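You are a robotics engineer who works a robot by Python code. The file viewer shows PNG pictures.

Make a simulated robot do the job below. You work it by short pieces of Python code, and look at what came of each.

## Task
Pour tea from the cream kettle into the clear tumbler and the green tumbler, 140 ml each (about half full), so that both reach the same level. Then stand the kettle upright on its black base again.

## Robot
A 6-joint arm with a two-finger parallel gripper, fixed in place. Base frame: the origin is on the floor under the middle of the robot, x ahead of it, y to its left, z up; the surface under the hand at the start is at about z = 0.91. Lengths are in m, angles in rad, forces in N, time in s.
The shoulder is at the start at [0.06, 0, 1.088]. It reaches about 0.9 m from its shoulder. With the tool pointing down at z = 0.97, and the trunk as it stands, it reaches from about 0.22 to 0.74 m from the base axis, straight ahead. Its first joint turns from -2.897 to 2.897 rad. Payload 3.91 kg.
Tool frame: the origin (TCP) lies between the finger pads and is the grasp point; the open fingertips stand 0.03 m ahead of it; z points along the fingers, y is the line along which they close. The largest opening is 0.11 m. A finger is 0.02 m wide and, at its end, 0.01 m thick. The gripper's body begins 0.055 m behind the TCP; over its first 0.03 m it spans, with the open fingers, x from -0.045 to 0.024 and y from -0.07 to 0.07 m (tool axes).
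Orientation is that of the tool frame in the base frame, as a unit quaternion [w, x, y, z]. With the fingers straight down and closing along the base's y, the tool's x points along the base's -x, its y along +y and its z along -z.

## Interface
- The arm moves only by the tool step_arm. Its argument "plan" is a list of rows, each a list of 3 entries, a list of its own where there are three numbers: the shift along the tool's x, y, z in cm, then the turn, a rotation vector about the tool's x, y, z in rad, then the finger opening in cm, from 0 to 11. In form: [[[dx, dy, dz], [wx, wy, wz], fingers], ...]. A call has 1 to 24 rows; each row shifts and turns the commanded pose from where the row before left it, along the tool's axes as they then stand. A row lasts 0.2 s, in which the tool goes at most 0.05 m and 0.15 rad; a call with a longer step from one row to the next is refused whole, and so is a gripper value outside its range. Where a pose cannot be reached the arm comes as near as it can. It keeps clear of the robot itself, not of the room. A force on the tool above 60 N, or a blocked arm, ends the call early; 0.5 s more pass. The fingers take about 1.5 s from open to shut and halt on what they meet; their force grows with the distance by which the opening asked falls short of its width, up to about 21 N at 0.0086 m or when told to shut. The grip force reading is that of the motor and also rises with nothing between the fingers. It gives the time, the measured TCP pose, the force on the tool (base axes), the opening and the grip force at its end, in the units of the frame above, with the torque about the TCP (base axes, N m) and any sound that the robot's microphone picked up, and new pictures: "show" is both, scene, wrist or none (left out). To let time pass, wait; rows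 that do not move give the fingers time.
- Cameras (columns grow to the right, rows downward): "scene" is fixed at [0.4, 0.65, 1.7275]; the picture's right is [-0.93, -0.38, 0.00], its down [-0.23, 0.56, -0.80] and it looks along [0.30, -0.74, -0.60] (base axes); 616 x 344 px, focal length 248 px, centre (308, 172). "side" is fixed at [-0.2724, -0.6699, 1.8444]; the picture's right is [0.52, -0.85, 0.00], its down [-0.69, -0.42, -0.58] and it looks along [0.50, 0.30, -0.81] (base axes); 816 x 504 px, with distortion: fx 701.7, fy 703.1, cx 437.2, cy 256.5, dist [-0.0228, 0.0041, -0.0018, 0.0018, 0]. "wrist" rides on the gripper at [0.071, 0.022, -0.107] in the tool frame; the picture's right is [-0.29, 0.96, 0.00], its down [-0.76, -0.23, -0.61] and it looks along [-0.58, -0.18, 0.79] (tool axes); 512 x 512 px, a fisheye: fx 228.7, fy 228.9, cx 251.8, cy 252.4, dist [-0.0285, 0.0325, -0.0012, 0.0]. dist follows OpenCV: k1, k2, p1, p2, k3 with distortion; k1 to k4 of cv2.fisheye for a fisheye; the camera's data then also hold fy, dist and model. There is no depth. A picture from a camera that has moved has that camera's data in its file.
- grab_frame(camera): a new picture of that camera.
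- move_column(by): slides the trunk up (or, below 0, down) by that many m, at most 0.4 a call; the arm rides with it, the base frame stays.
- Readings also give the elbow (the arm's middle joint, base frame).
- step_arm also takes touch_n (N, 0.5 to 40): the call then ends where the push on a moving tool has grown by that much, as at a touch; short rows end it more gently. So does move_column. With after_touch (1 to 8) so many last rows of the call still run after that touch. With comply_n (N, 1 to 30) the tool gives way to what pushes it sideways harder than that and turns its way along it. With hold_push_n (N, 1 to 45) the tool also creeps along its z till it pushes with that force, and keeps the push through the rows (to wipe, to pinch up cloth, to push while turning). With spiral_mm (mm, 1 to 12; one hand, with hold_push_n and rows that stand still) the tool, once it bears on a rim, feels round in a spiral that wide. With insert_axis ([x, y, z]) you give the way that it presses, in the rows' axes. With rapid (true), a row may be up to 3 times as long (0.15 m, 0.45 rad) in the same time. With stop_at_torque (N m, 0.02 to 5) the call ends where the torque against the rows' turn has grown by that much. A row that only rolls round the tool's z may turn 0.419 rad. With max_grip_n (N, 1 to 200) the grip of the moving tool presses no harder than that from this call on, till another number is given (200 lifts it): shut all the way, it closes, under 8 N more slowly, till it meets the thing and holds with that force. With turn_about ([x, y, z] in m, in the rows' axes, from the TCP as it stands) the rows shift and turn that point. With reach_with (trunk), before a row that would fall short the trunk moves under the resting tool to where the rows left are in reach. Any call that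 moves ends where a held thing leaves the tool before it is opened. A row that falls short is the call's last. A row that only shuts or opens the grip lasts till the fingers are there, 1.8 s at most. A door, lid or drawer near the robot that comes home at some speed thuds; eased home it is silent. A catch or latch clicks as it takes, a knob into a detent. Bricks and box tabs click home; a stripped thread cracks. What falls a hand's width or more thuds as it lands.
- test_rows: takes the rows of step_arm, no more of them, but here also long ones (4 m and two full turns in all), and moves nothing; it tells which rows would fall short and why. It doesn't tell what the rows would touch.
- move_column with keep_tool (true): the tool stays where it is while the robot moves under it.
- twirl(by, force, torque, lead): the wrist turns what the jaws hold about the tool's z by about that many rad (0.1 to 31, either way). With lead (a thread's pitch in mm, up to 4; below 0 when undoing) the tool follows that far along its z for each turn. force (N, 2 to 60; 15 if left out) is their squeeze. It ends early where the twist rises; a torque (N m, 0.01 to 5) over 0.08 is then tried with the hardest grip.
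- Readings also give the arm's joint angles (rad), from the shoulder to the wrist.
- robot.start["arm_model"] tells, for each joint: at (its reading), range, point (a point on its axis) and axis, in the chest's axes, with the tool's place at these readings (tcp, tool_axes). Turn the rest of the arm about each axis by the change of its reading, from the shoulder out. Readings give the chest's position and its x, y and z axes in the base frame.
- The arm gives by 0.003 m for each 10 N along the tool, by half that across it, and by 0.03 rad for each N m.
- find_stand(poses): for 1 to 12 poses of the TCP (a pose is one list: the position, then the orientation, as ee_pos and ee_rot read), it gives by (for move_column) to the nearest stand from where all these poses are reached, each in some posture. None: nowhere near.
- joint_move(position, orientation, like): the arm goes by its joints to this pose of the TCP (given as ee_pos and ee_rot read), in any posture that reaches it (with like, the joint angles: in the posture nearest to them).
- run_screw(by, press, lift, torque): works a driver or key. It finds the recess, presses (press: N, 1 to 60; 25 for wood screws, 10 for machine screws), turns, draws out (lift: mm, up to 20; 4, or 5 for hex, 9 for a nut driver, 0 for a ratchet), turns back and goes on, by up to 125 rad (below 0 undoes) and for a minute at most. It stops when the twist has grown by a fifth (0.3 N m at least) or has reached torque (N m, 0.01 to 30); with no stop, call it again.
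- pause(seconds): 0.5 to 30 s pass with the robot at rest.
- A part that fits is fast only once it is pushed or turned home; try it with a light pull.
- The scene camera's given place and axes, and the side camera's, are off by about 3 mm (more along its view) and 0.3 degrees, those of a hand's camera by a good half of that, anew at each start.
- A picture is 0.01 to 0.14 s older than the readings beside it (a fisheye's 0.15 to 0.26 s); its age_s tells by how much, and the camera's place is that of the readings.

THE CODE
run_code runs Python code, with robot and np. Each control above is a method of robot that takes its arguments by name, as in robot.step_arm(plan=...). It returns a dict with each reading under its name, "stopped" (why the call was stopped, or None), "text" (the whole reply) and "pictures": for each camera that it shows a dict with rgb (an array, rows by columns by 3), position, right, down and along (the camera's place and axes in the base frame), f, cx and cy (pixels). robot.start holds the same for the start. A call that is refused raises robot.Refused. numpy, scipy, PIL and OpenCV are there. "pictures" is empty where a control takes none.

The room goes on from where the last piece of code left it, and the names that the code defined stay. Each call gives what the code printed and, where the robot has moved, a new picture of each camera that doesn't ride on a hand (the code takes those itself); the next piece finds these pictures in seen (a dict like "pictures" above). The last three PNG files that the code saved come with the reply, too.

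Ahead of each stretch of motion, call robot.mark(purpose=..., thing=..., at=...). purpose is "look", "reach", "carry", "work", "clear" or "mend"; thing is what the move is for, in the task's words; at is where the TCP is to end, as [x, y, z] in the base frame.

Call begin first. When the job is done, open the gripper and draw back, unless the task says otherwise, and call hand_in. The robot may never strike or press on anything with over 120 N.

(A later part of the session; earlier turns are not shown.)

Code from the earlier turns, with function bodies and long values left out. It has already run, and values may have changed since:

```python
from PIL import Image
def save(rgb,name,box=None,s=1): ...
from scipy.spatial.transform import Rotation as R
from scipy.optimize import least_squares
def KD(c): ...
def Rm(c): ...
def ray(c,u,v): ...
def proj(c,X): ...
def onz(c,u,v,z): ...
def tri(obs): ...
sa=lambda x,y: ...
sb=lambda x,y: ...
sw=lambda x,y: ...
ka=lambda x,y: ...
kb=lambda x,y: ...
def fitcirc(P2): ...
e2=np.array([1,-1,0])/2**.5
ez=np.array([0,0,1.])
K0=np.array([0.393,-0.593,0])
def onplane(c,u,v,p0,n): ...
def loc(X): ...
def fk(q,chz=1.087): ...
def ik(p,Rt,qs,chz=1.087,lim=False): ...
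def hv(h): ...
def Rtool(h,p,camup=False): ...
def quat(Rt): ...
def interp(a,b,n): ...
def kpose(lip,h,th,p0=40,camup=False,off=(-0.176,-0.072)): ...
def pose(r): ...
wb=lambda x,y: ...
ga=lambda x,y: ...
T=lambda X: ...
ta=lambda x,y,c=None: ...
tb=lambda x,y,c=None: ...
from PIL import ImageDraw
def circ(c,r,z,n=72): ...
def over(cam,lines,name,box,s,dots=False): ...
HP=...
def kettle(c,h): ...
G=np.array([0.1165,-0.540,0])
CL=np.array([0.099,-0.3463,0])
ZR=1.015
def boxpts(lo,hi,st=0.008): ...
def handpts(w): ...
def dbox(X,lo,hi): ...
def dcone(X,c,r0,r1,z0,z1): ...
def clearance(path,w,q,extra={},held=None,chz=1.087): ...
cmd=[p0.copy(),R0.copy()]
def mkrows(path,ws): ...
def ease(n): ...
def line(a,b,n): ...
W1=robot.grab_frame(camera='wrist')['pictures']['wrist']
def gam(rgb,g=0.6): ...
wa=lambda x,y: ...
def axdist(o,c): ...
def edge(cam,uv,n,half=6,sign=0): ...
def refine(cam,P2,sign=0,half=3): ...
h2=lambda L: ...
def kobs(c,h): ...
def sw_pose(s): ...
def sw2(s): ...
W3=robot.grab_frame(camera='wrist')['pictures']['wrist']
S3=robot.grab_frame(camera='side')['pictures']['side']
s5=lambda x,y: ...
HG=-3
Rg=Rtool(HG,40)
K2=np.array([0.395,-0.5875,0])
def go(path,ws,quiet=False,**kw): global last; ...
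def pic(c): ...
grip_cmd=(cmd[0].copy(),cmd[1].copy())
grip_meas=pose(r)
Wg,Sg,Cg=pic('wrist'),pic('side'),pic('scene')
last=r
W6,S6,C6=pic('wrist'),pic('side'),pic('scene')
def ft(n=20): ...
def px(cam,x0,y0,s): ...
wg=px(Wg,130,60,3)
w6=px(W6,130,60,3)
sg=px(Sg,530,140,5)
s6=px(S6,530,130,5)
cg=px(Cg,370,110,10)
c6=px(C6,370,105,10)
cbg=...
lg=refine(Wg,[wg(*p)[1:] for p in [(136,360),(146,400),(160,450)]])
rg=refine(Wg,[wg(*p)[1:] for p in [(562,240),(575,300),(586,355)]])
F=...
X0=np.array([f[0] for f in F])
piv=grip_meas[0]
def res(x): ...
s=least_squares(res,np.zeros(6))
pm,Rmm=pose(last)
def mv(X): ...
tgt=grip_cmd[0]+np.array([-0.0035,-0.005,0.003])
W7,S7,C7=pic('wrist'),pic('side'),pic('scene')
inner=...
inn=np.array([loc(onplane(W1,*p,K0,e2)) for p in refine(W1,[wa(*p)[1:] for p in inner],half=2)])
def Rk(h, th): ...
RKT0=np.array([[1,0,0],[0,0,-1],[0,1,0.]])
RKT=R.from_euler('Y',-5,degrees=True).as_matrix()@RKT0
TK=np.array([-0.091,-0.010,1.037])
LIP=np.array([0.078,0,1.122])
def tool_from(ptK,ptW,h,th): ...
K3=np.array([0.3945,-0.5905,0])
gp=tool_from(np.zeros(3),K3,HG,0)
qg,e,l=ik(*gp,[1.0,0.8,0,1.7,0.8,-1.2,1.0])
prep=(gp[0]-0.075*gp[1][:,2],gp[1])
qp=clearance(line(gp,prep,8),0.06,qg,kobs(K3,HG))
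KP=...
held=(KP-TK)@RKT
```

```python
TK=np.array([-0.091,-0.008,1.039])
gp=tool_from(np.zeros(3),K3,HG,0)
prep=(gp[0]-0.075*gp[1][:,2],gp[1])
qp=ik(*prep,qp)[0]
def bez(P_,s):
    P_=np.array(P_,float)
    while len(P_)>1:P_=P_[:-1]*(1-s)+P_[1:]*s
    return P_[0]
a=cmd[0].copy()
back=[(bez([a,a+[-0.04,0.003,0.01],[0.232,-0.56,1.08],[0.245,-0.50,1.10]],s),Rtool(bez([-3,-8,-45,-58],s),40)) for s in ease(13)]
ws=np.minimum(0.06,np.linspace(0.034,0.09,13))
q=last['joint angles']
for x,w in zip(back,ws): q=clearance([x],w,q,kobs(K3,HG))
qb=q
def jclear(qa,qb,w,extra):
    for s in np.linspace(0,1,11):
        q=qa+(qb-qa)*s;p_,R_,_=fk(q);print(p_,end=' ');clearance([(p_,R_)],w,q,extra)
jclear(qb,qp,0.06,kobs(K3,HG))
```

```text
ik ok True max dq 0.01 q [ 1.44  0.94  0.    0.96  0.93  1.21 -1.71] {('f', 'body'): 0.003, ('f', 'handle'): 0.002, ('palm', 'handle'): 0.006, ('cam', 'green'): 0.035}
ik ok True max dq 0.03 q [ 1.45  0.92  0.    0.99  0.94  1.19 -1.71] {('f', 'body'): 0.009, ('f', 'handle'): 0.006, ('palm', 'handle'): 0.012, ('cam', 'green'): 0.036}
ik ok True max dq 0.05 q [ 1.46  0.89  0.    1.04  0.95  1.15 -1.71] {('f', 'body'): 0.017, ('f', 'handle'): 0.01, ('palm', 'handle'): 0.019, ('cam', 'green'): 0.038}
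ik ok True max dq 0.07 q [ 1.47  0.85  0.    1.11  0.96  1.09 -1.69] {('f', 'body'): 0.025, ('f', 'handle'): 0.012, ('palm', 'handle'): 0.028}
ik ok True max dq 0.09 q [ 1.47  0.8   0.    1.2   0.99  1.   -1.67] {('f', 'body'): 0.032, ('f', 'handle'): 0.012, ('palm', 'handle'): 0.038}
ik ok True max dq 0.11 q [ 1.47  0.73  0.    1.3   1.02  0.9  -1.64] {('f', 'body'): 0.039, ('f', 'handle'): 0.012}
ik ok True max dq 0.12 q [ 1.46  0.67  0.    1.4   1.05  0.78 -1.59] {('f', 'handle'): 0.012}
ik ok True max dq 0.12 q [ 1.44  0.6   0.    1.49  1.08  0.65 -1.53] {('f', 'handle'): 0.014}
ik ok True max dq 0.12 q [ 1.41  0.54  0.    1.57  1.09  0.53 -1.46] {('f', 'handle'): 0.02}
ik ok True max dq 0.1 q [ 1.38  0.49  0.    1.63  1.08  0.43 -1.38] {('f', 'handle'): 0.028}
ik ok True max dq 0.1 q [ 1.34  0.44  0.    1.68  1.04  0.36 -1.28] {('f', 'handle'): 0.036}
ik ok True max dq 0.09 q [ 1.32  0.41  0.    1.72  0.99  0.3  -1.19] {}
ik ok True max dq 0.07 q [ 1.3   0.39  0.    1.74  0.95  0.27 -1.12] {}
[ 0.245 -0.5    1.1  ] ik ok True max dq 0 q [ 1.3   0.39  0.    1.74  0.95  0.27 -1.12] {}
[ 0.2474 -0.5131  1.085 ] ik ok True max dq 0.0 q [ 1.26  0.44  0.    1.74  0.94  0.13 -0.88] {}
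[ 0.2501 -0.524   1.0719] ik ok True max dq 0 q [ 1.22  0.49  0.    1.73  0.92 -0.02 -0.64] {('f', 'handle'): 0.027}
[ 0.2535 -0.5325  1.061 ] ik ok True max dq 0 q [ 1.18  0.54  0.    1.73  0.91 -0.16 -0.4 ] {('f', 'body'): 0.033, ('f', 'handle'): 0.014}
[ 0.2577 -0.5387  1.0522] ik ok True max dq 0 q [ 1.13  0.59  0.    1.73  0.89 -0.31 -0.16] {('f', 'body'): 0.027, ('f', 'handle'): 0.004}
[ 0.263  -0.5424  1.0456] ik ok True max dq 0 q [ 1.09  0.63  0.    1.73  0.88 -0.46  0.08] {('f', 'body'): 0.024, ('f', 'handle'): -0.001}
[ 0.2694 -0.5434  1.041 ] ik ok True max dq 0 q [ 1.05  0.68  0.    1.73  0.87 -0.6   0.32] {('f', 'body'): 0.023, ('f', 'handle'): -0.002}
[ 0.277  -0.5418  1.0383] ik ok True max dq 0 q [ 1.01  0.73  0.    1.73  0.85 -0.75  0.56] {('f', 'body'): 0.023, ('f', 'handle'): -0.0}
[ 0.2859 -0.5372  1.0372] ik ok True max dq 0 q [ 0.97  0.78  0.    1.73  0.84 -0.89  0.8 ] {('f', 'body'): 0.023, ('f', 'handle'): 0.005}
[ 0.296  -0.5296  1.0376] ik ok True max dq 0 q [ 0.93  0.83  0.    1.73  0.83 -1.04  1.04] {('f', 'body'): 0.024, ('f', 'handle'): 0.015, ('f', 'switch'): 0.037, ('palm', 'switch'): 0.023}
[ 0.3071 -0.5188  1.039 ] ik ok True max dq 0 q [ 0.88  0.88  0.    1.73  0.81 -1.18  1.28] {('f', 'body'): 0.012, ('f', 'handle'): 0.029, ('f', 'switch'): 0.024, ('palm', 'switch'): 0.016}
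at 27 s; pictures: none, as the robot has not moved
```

```python
prep=(gp[0]-0.105*gp[1][:,2],gp[1])
qp=ik(*prep,qp)[0]
back=[(bez([a,a+[-0.045,0.003,0.01],[0.228,-0.56,1.08],[0.245,-0.47,1.115]],s),Rtool(bez([-3,-8,-45,-52],s),40)) for s in ease(13)]
ws=np.minimum(0.06,np.linspace(0.036,0.09,13))
q=last['joint angles']
for x,w in zip(back,ws): q=clearance([x],w,q,kobs(K3,HG))
qb=q
jclear(qb,qp,0.06,kobs(K3,HG))
```

```text
ik ok True max dq 0.01 q [ 1.44  0.94  0.    0.96  0.93  1.21 -1.71] {('f', 'body'): 0.003, ('f', 'handle'): 0.003, ('palm', 'handle'): 0.007, ('cam', 'green'): 0.035}
ik ok True max dq 0.03 q [ 1.45  0.92  0.    0.99  0.94  1.19 -1.71] {('f', 'body'): 0.01, ('f', 'handle'): 0.006, ('palm', 'handle'): 0.013, ('cam', 'green'): 0.036}
ik ok True max dq 0.05 q [ 1.46  0.89  0.    1.04  0.95  1.16 -1.71] {('f', 'body'): 0.019, ('f', 'handle'): 0.01, ('palm', 'handle'): 0.021, ('cam', 'green'): 0.037}
ik ok True max dq 0.07 q [ 1.47  0.85  0.    1.11  0.96  1.1  -1.7 ] {('f', 'body'): 0.027, ('f', 'handle'): 0.013, ('palm', 'handle'): 0.031}
ik ok True max dq 0.09 q [ 1.48  0.79  0.    1.2   0.99  1.01 -1.68] {('f', 'body'): 0.036, ('f', 'handle'): 0.012}
ik ok True max dq 0.1 q [ 1.48  0.73  0.    1.3   1.02  0.91 -1.65] {('f', 'handle'): 0.012}
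ik ok True max dq 0.11 q [ 1.47  0.65  0.    1.41  1.05  0.8  -1.61] {('f', 'handle'): 0.01}
ik ok True max dq 0.11 q [ 1.45  0.58  0.    1.5   1.08  0.68 -1.56] {('f', 'handle'): 0.015}
ik ok True max dq 0.1 q [ 1.42  0.51  0.    1.59  1.09  0.58 -1.5 ] {('f', 'handle'): 0.025}
ik ok True max dq 0.08 q [ 1.39  0.44  0.    1.67  1.08  0.5  -1.43] {('f', 'handle'): 0.038}
ik ok True max dq 0.07 q [ 1.36  0.39  0.    1.72  1.06  0.44 -1.35] {}
ik ok True max dq 0.07 q [ 1.34  0.34  0.    1.77  1.03  0.4  -1.29] {}
ik ok True max dq 0.05 q [ 1.32  0.31  0.    1.79  1.    0.38 -1.24] {}
[ 0.245 -0.47   1.115] ik ok True max dq 0 q [ 1.32  0.31  0.    1.79  1.    0.38 -1.24] {}
[ 0.2472 -0.485   1.0959] ik ok True max dq 0 q [ 1.27  0.37  0.    1.79  0.98  0.21 -0.99] {}
[ 0.2497 -0.4973  1.0792] ik ok True max dq 0 q [ 1.22  0.42  0.    1.79  0.97  0.05 -0.73] {}
[ 0.2527 -0.5068  1.0651] ik ok True max dq 0 q [ 1.17  0.47  0.    1.8   0.96 -0.11 -0.48] {('f', 'handle'): 0.039}
[ 0.2565 -0.5136  1.0538] ik ok True max dq 0 q [ 1.13  0.53  0.    1.8   0.94 -0.27 -0.23] {('f', 'body'): 0.037, ('f', 'handle'): 0.027}
[ 0.2615 -0.5176  1.0453] ik ok True max dq 0.0 q [ 1.08  0.58  0.    1.8   0.93 -0.43  0.03] {('f', 'body'): 0.032, ('f', 'handle'): 0.019}
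[ 0.2679 -0.5186  1.0396] ik ok True max dq 0 q [ 1.03  0.63  0.    1.8   0.91 -0.59  0.28] {('f', 'body'): 0.029, ('f', 'handle'): 0.017}
[ 0.2758 -0.5164  1.0364] ik ok True max dq 0 q [ 0.98  0.69  0.    1.8   0.9  -0.75  0.54] {('f', 'body'): 0.029, ('f', 'handle'): 0.019}
[ 0.2853 -0.5109  1.0355] ik ok True max dq 0 q [ 0.93  0.74  0.    1.8   0.88 -0.91  0.79] {('f', 'body'): 0.031, ('f', 'handle'): 0.026}
[ 0.2963 -0.5018  1.0365] ik ok True max dq 0 q [ 0.88  0.8   0.    1.8   0.87 -1.07  1.04] {('f', 'body'): 0.035, ('f', 'handle'): 0.04, ('f', 'switch'): 0.035}
[ 0.3087 -0.4889  1.039 ] ik ok True max dq 0 q [ 0.83  0.85  0.    1.8   0.85 -1.24  1.3 ] {('f', 'body'): 0.029, ('f', 'switch'): 0.024}
at 27 s; pictures: none, as the robot has not moved
```

```python
robot.mark(purpose='mend',thing='cream kettle handle (grip anew, through the loop)',at=[float(x) for x in gp[0]])
r=go([tuple(cmd)],0.038,quiet=True)
r=go(back,np.minimum(0.062,np.linspace(0.046,0.11,13)))
W8,S8,C8=pic('wrist'),pic('side'),pic('scene')
over(dict(W8,rgb=gam(W8['rgb'])),kettle(K3,HG)+[circ(K0,0.089,0.912)],'a.png',(0,0,512,512),2,True)
over(dict(S8,rgb=gam(S8['rgb'])),kettle(K3,HG)+[circ(K0,0.089,0.911)],'b.png',(530,130,730,350),5,True)
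```

```text
clock: 31.3
ee_pos: [0.2457, -0.4679, 1.1166]
ee_rot: [0.384, 0.396, 0.814, -0.185]
ft_force: [0.3, 0.1, -0.1]
wrist_torque: [-0.03, -0.03, -0.01]
grip_width: 0.0618
finger_force: 0.0
joint angles: [1.319, 0.304, 0.0, 1.801, 1.025, 0.374, -1.265]
elbow: [0.0803, -0.0785, 1.4438]
joints allow a turn about the tool's z of: [4.189, -1.745]
trunk travel left (down, up): [-0.528, 0.062]
chest position: [-0.0004, -0.0014, 1.0862]
chest axes: [[1.0, 0.0, 0.0001], [0.0, 1.0, 0.0003], [-0.0001, -0.0003, 1.0]] 
 err mm [0.7 2.1 1.6] rot [-0.0041 -0.0069  0.0034]
at 31 s; pictures: scene, side, a.png, b.png
```

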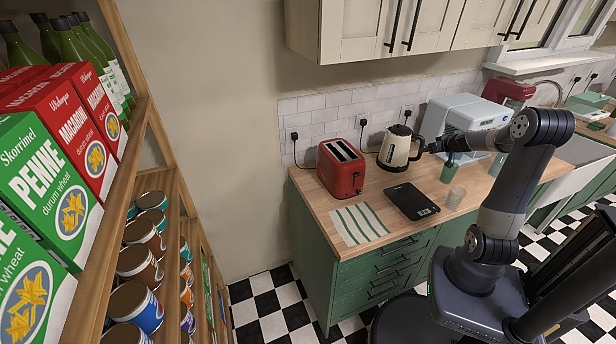

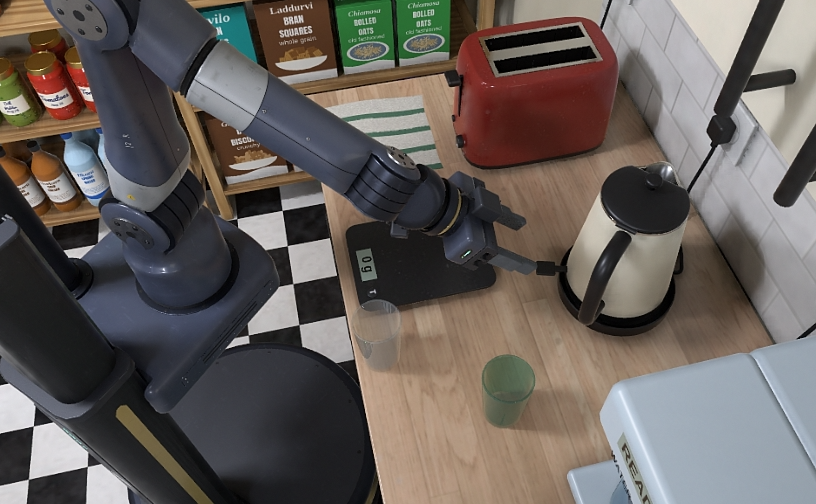

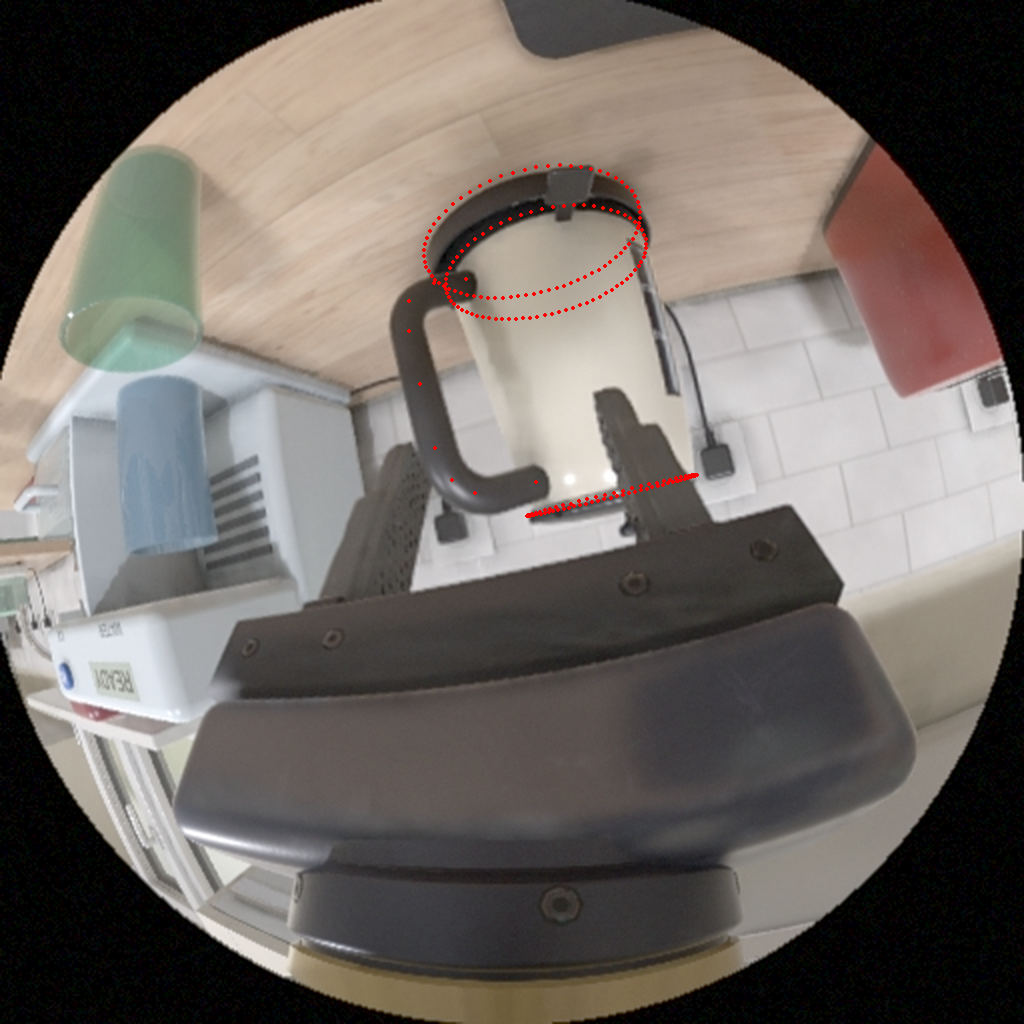

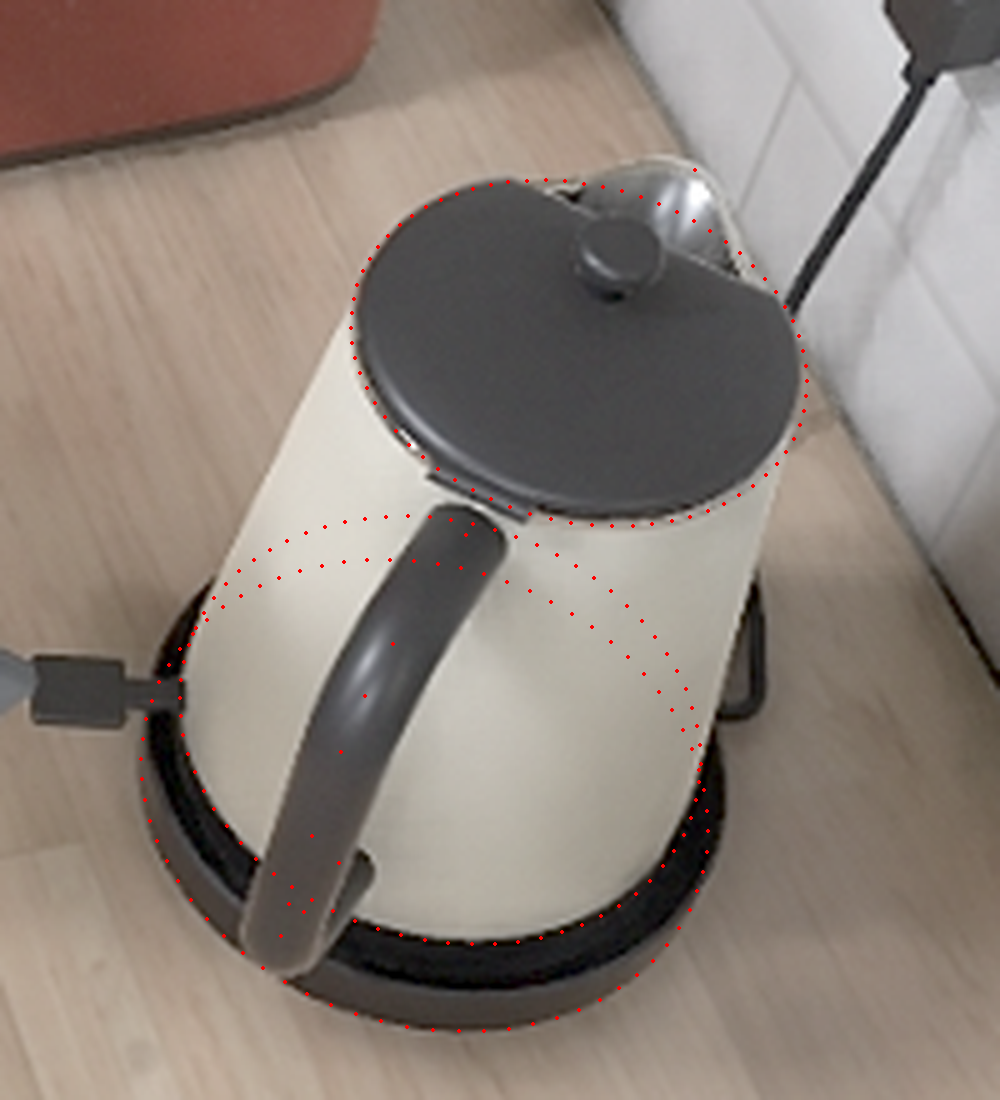

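```python
r=robot.joint_move(position=[float(x) for x in prep[0]],orientation=[float(x) for x in quat(prep[1])],like=[float(x) for x in qp]);last=r
cmd[:]=prep;print(r['text'],pose(r)[0]-prep[0],R.from_matrix(pose(r)[1]@prep[1].T).as_rotvec())
W9,S9,C9=pic('wrist'),pic('side'),pic('scene')
over(dict(W9,rgb=gam(W9['rgb'])),kettle(K3,HG)+[circ(K0,0.089,0.912)],'a.png',(0,0,512,512),2,True)
```

```text
clock: 35.1
ee_pos: [0.3089, -0.4885, 1.0395]
ee_rot: [0.706, 0.707, -0.048, 0.012]
ft_force: [-0.5, 0.4, 0.1]
wrist_torque: [-0.02, -0.02, 0.01]
grip_width: 0.0618
finger_force: 0.1
joint angles: [0.831, 0.848, 0.0, 1.806, 0.855, -1.232, 1.297]
elbow: [0.2298, -0.1889, 1.3509]
trunk travel left (down, up): [-0.528, 0.062]
chest position: [0.0006, -0.0006, 1.0884]
chest axes: [[1.0, 0.0, -0.0004], [0.0, 1.0, 0.0005], [0.0004, -0.0005, 1.0]] [0.0002 0.0004 0.0005] [0.0037 0.0023 0.0016]
at 35 s; pictures: scene, side, a.png
```

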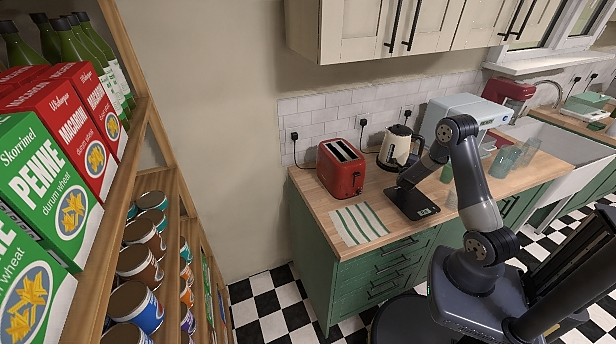

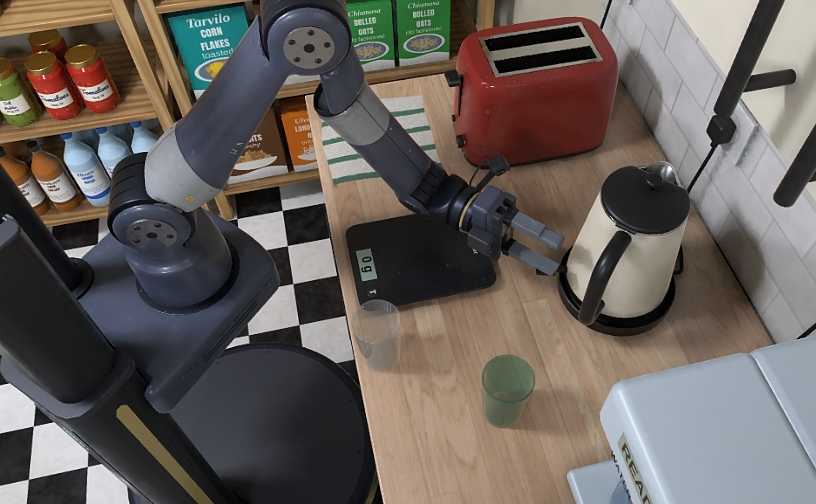

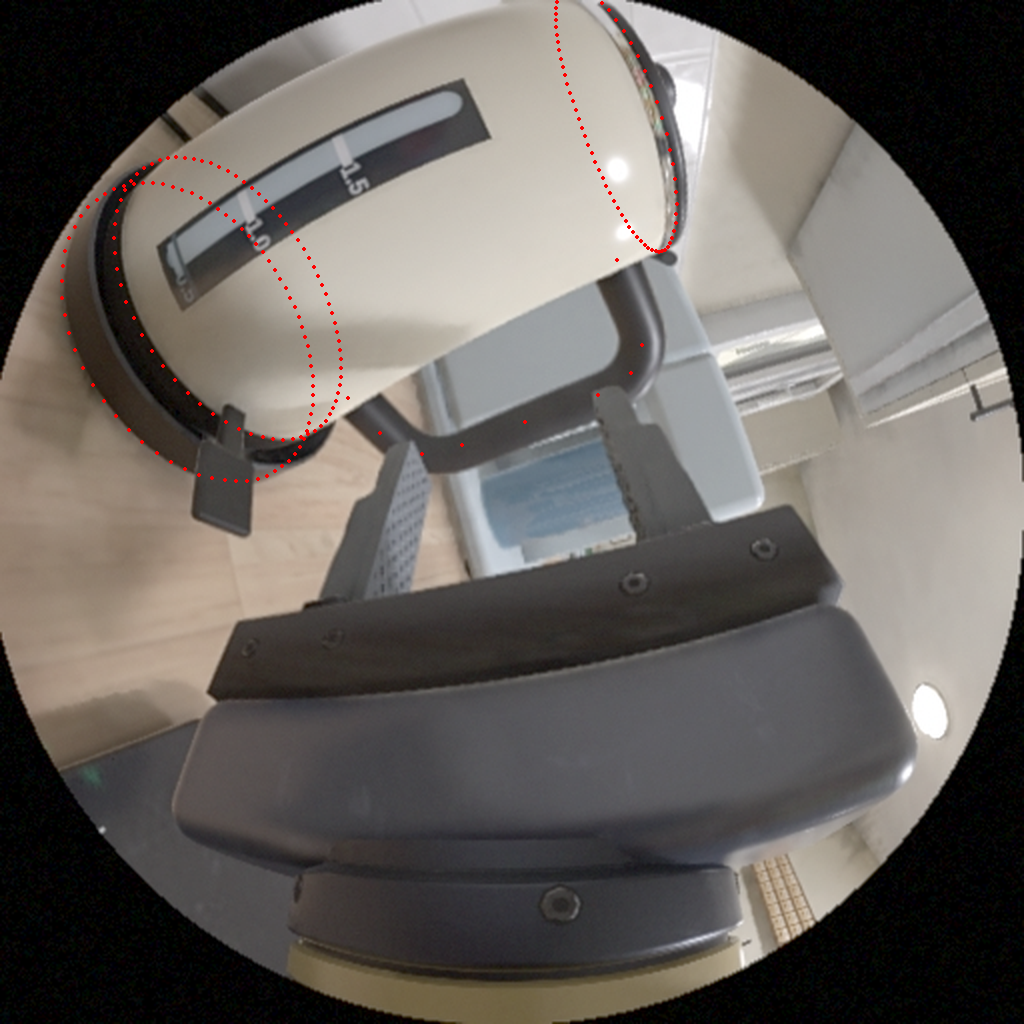

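```python
RK3=Rk(HG,0);kl=lambda X:(X-K3)@RK3
i9=refine(W9,h2([(384,398),(398,413),(412,427),(428,436),(450,434),(480,420),(520,403),(560,386),(590,375),(608,362),(617,345),(616,325),(608,302),(600,285)]),half=2)
o9=refine(W9,h2([(355,420),(368,433),(382,448)]),half=2)+refine(W9,h2([(440,473),(460,471),(490,459),(530,443),(570,428)]),half=2)+refine(W9,h2([(645,392),(658,372),(665,345),(662,315),(650,282)]),half=2)
i8=refine(W8,h2([(455,305),(440,309),(428,316),(424,330),(429,355),(438,385),(448,420),(458,450),(468,468),(485,476),(505,474),(520,469)]),half=2)
o8=refine(W8,h2([(415,282),(398,296),(390,320),(393,350),(403,390),(415,435)]),half=2)+refine(W8,h2([(465,511),(485,514),(505,510),(520,504)]),half=2)
import matplotlib;matplotlib.use('Agg')
```

```text
Traceback (most recent call last):
  File "code28", line 7, in <module>
    import matplotlib;matplotlib.use('Agg')
    ^^^^^^^^^^^^^^^^^
ModuleNotFoundError: No module named 'matplotlib'
at 35 s; pictures: none, as the robot has not moved
```

```python
im=Image.new('RGB',(700,1200),'white');d=ImageDraw.Draw(im)
f2=lambda a_,z:((a_+0.15)*6000,(1.135-z)*6000)
for a_ in np.arange(-.15,-.03,.01): d.line([f2(a_,.9),f2(a_,1.2)],fill=(220,220,220));d.text(f2(a_,1.134),'%.2f'%a_,fill=0)
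for z in np.arange(.94,1.135,.01): d.line([f2(-.15,z),f2(0,z)],fill=(220,220,220));d.text(f2(-.15,z),'%.2f'%z,fill=0)
def dot(a_,z,c): x,y=f2(a_,z);d.ellipse((x-3,y-3,x+3,y+3),fill=c)
for cam,L,c in ((W9,i9+o9,'red'),(W8,i8+o8,'blue')):
    for p in L:
        X=kl(onplane(cam,*p,K3,RK3[:,1]));dot(X[0],X[2],c)
b9=refine(W9,h2([(450,354),(490,333),(540,308),(585,287)]),half=2);print([axdist((W9,*p),K3) for p in b9],[axdist((W9,*p),K3) for p in refine(W9,h2([(358,406),(368,399),(376,394)]),half=2)])
b9r=refine(W9,h2([(200,133),(250,98),(300,70)]),half=2);print([axdist((W9,*p),K3) for p in b9r])
b8=refine(W8,h2([(462,325),(470,345),(477,365)]),half=2);print([axdist((W8,*p),K3) for p in b8])
for p in b9: r_,z=axdist((W9,*p),K3);dot(-r_,z,'red')
for p in b8: r_,z=axdist((W8,*p),K3);dot(-r_,z,'blue')
for a_,z in HP: dot(a_,z,'green')
for w,c in ((.062,'gray'),(.085,'black')):
  for sg_ in (1,-1):
    Q=np.array([[-.01,w/2,0],[.01,w/2,0],[.01,w/2+.013,0],[-.01,w/2+.013,0],[-.01,w/2,0]])*[1,sg_,1]@RKT.T+TK
    d.line([f2(x[0],x[2]) for x in Q],fill=c,width=2)
im.save('a.png')
H=lambda cam,x,y:(cam,*h2([(x,y)])[0])
for a9,a8 in [((250,534),(547,172)),((193,514),(591,166))]:
    X,rr=tri([H(W9,*a9),H(W8,*a8)]);print('switch',kl(X),rr)
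print('gauge',kl(tri([H(W9,491,139),H(W8,668,394)])[0]),tri([H(W9,491,139),H(W8,668,394)])[1])
save(gam(W9['rgb']),'b.png',(70,30,350,280),5)
save(gam(S9['rgb']),'c.png',(430,145,580,295),7)
```

```text
[(0.072, 1.022), (0.0698, 1.041), (0.0672, 1.064), (0.0648, 1.085)] [(0.0779, 0.973), (0.0771, 0.979), (0.0767, 0.984)]
[(0.0741, 0.976), (0.0715, 1.0), (0.0694, 1.021)]
[(0.0745, 0.975), (0.0727, 0.993), (0.0707, 1.009)]
switch [-0.0749  0.1009  0.9526] [array([ 0.8, -0.9]), array([ 0.1, -0.7])]
switch [-0.0542  0.1142  0.952 ] [array([ 0.8, -1. ]), array([ 0.2, -0.7])]
gauge [-0.001   0.0692  1.0718] [array([ 1.5, -1.2]), array([-0.5, -0.8])]
at 35 s; pictures: a.png, b.png, c.png
```

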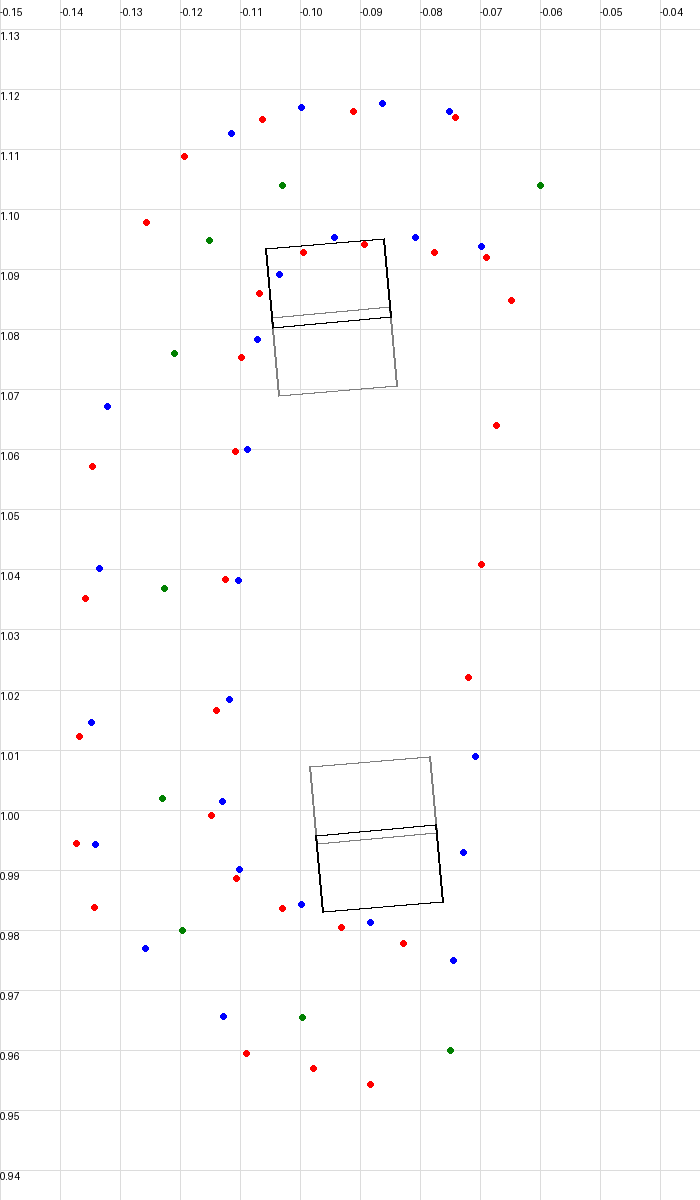

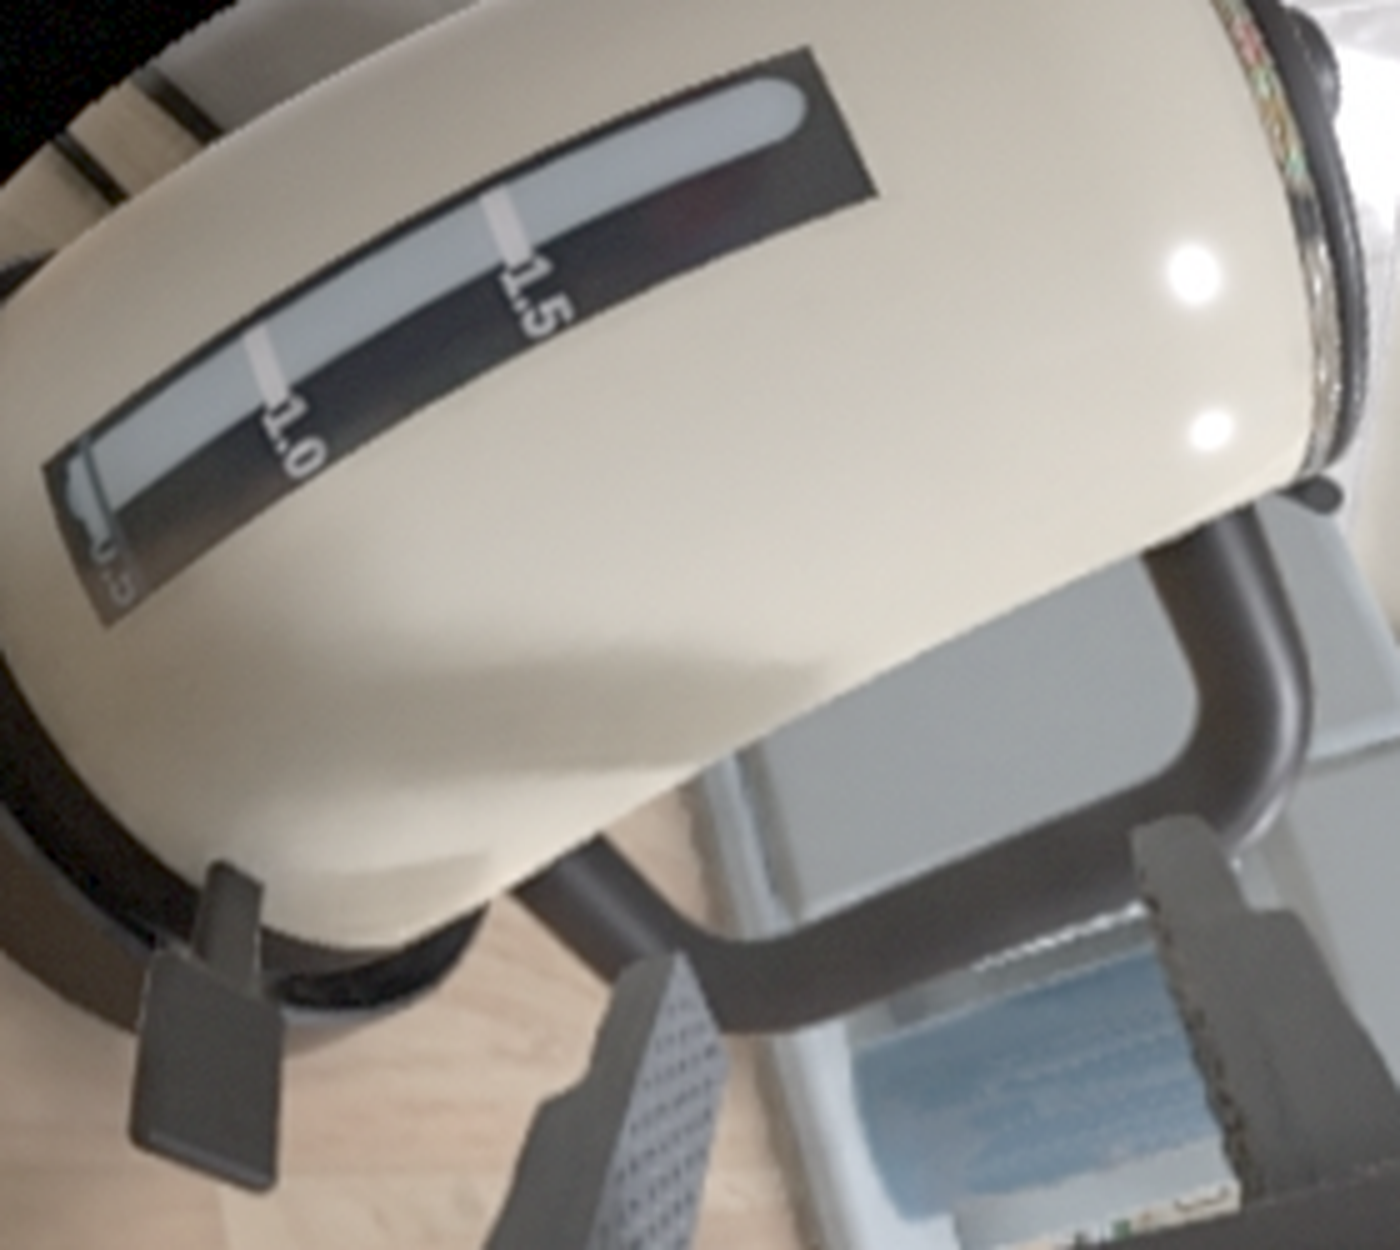

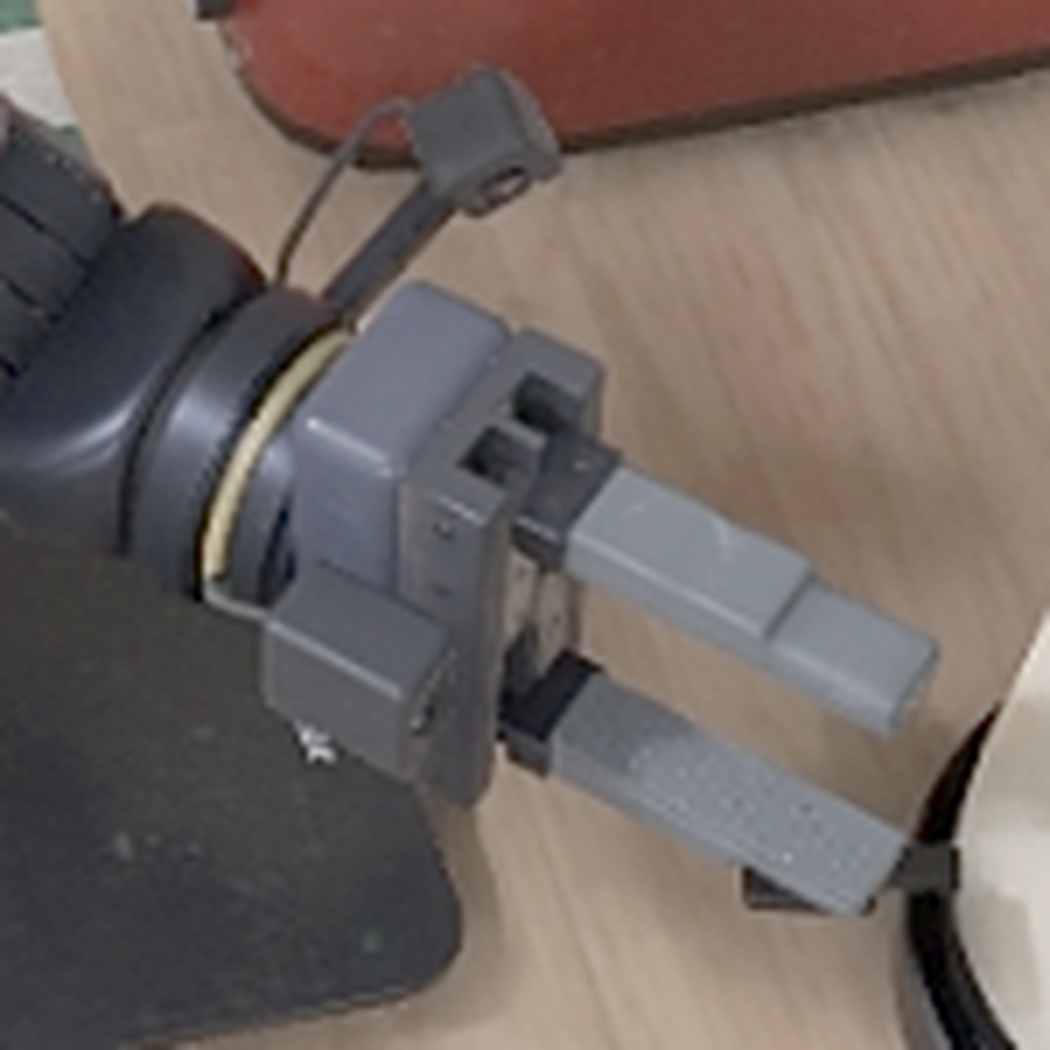

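```python
def gpose(a_,lat,z,roll): return (K3+RK3@np.array([a_,lat,z]),RK3@R.from_euler('Y',-roll,degrees=True).as_matrix()@RKT0)
mid=gpose(-0.092,0.047,1.0375,0.5);ins=gpose(-0.0915,-0.008,1.0375,0.5)
clearance(line(mid,ins,8),0.062,last['joint angles'],kobs(K3,HG))
robot.mark(purpose='reach',thing='cream kettle handle (fingers through the loop)',at=[float(x) for x in ins[0]])
r=go(interp(cmd,mid,5)+interp(mid,ins,8),0.062,touch_n=3)
W10,S10=pic('wrist'),pic('side')
print(kl(pose(r)[0]))
save(gam(W10['rgb']),'a.png',None,2)
save(gam(S10['rgb']),'b.png',(500,150,700,350),5)
```

```text
ik ok True max dq 0.14 q [ 0.99  0.96  0.    1.52  0.75 -1.05  1.15] {('f', 'body'): 0.007, ('f', 'handle'): 0.006, ('f', 'switch'): 0.024, ('palm', 'body'): 0.006, ('palm', 'handle'): 0.036, ('palm', 'switch'): 0.003, ('cam', 'body'): 0.018}
clock: 39.7
ee_pos: [0.3036, -0.5933, 1.037]
ee_rot: [0.707, 0.706, -0.023, -0.015]
ft_force: [0.3, 0.8, 0.0]
wrist_torque: [-0.02, -0.03, 0.0]
grip_width: 0.0618
finger_force: 0.1
joint angles: [0.991, 0.96, 0.0, 1.52, 0.749, -1.054, 1.15]
elbow: [0.2115, -0.2342, 1.32]
joints allow a turn about the tool's z of: [1.745, -4.014]
trunk travel left (down, up): [-0.528, 0.062]
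chest position: [0.0005, -0.0009, 1.0884]
chest axes: [[1.0, 0.0, -0.0004], [0.0, 1.0, 0.0007], [0.0004, -0.0007, 1.0]] 
 err mm [ 0.8933  0.4003 -0.5   ] rot [-0.0012 -0.0026 -0.0014]
[-0.0906 -0.0076  1.037 ]
at 40 s; pictures: scene, side, a.png, b.png
```

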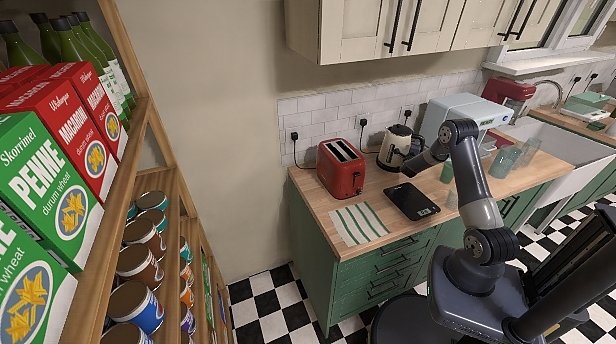

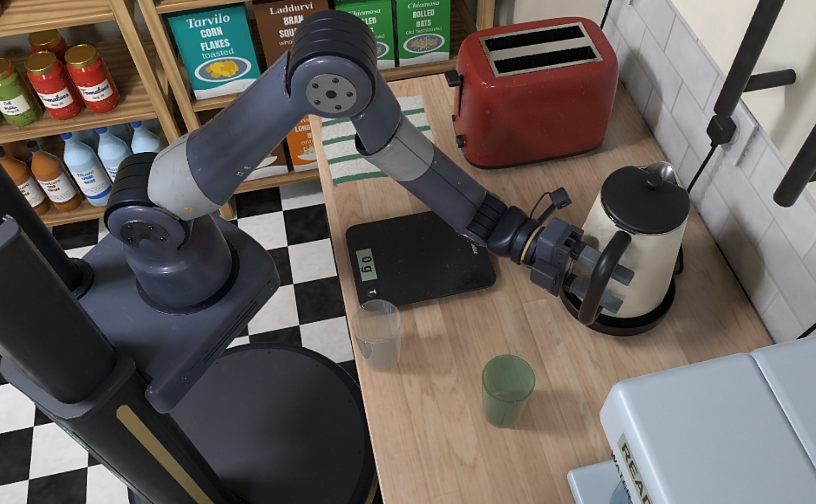

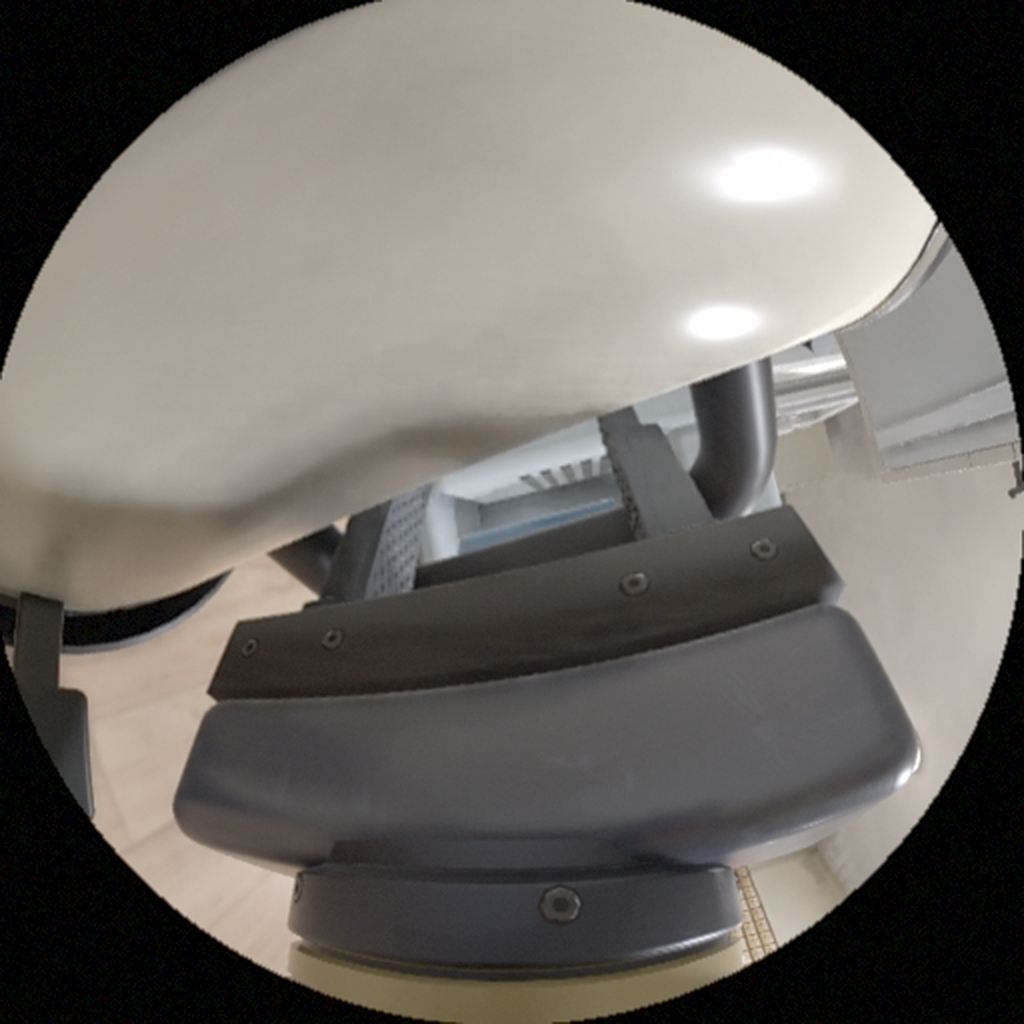

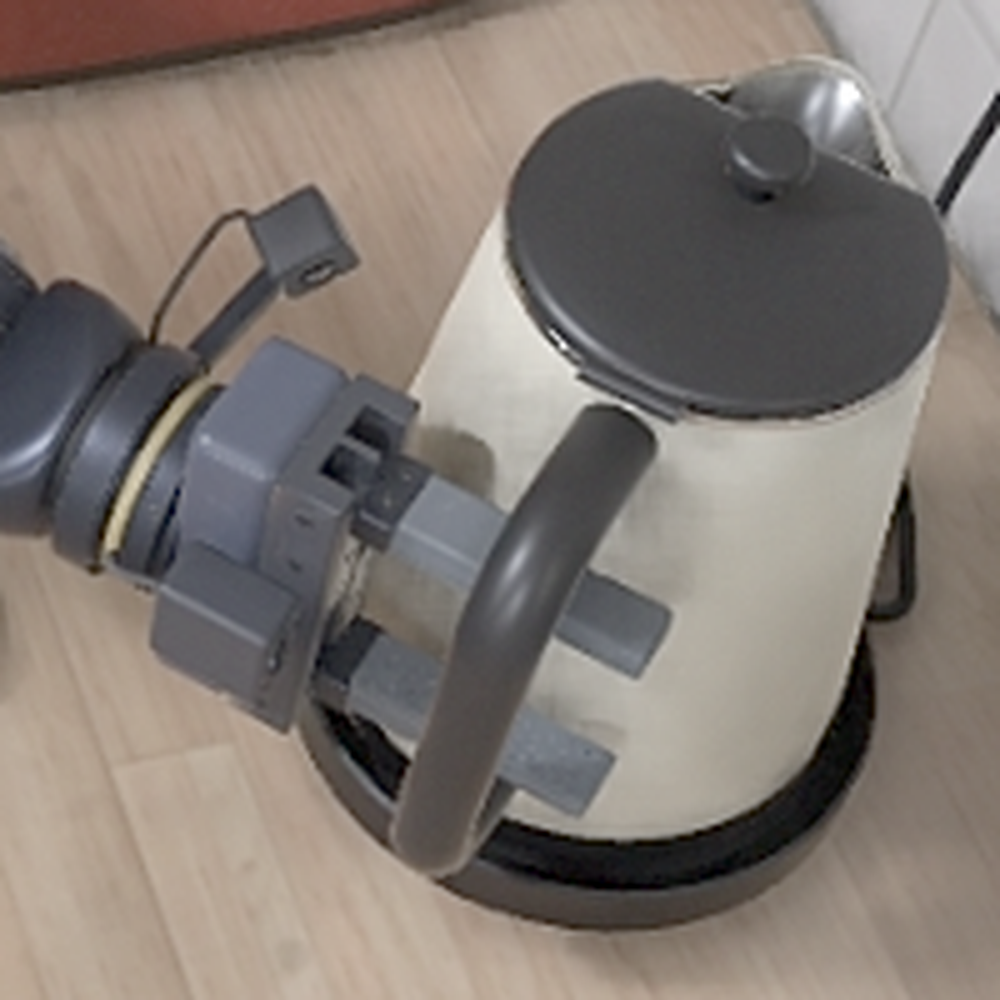

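```python
fin=gpose(-0.090,-0.0105,1.038,4)
r=go(interp(cmd,fin,3)+[fin]*4,[0.067,0.072,0.077,0.082,0.087,0.094,0.11])
W11,S11,C11=pic('wrist'),pic('side'),pic('scene')
grip_cmd=tuple(cmd);grip_meas=pose(r)
print(kl(pose(r)[0]))
save(gam(W11['rgb']),'a.png',None,2)
save(gam(S11['rgb']),'b.png',(500,150,700,350),5)
```

```text
clock: 55.6
ee_pos: [0.3053, -0.5963, 1.0357]
ee_rot: [0.707, 0.706, -0.043, 0.005]
ft_force: [1.6, 0.2, -5.6]
mean force: [1.28, 0.5, -5.74]
wrist_torque: [-0.03, -0.02, -0.02]
grip_width: 0.0811
finger_force: 0.0
joint angles: [0.995, 0.967, 0.0, 1.508, 0.747, -1.049, 1.206]
elbow: [0.2147, -0.237, 1.3195]
joints allow a turn about the tool's z of: [1.745, -4.189]
trunk travel left (down, up): [-0.528, 0.062]
chest position: [0.0012, -0.0008, 1.0874]
chest axes: [[1.0, 0.0, -0.0007], [0.0, 1.0, 0.001], [0.0007, -0.001, 1.0]] 
 err mm [ 1.2262 -0.0246 -2.3   ] rot [ 0.0005  0.0019 -0.0014]
[-0.0888 -0.0105  1.0357]
at 56 s; pictures: scene, side, a.png, b.png
```

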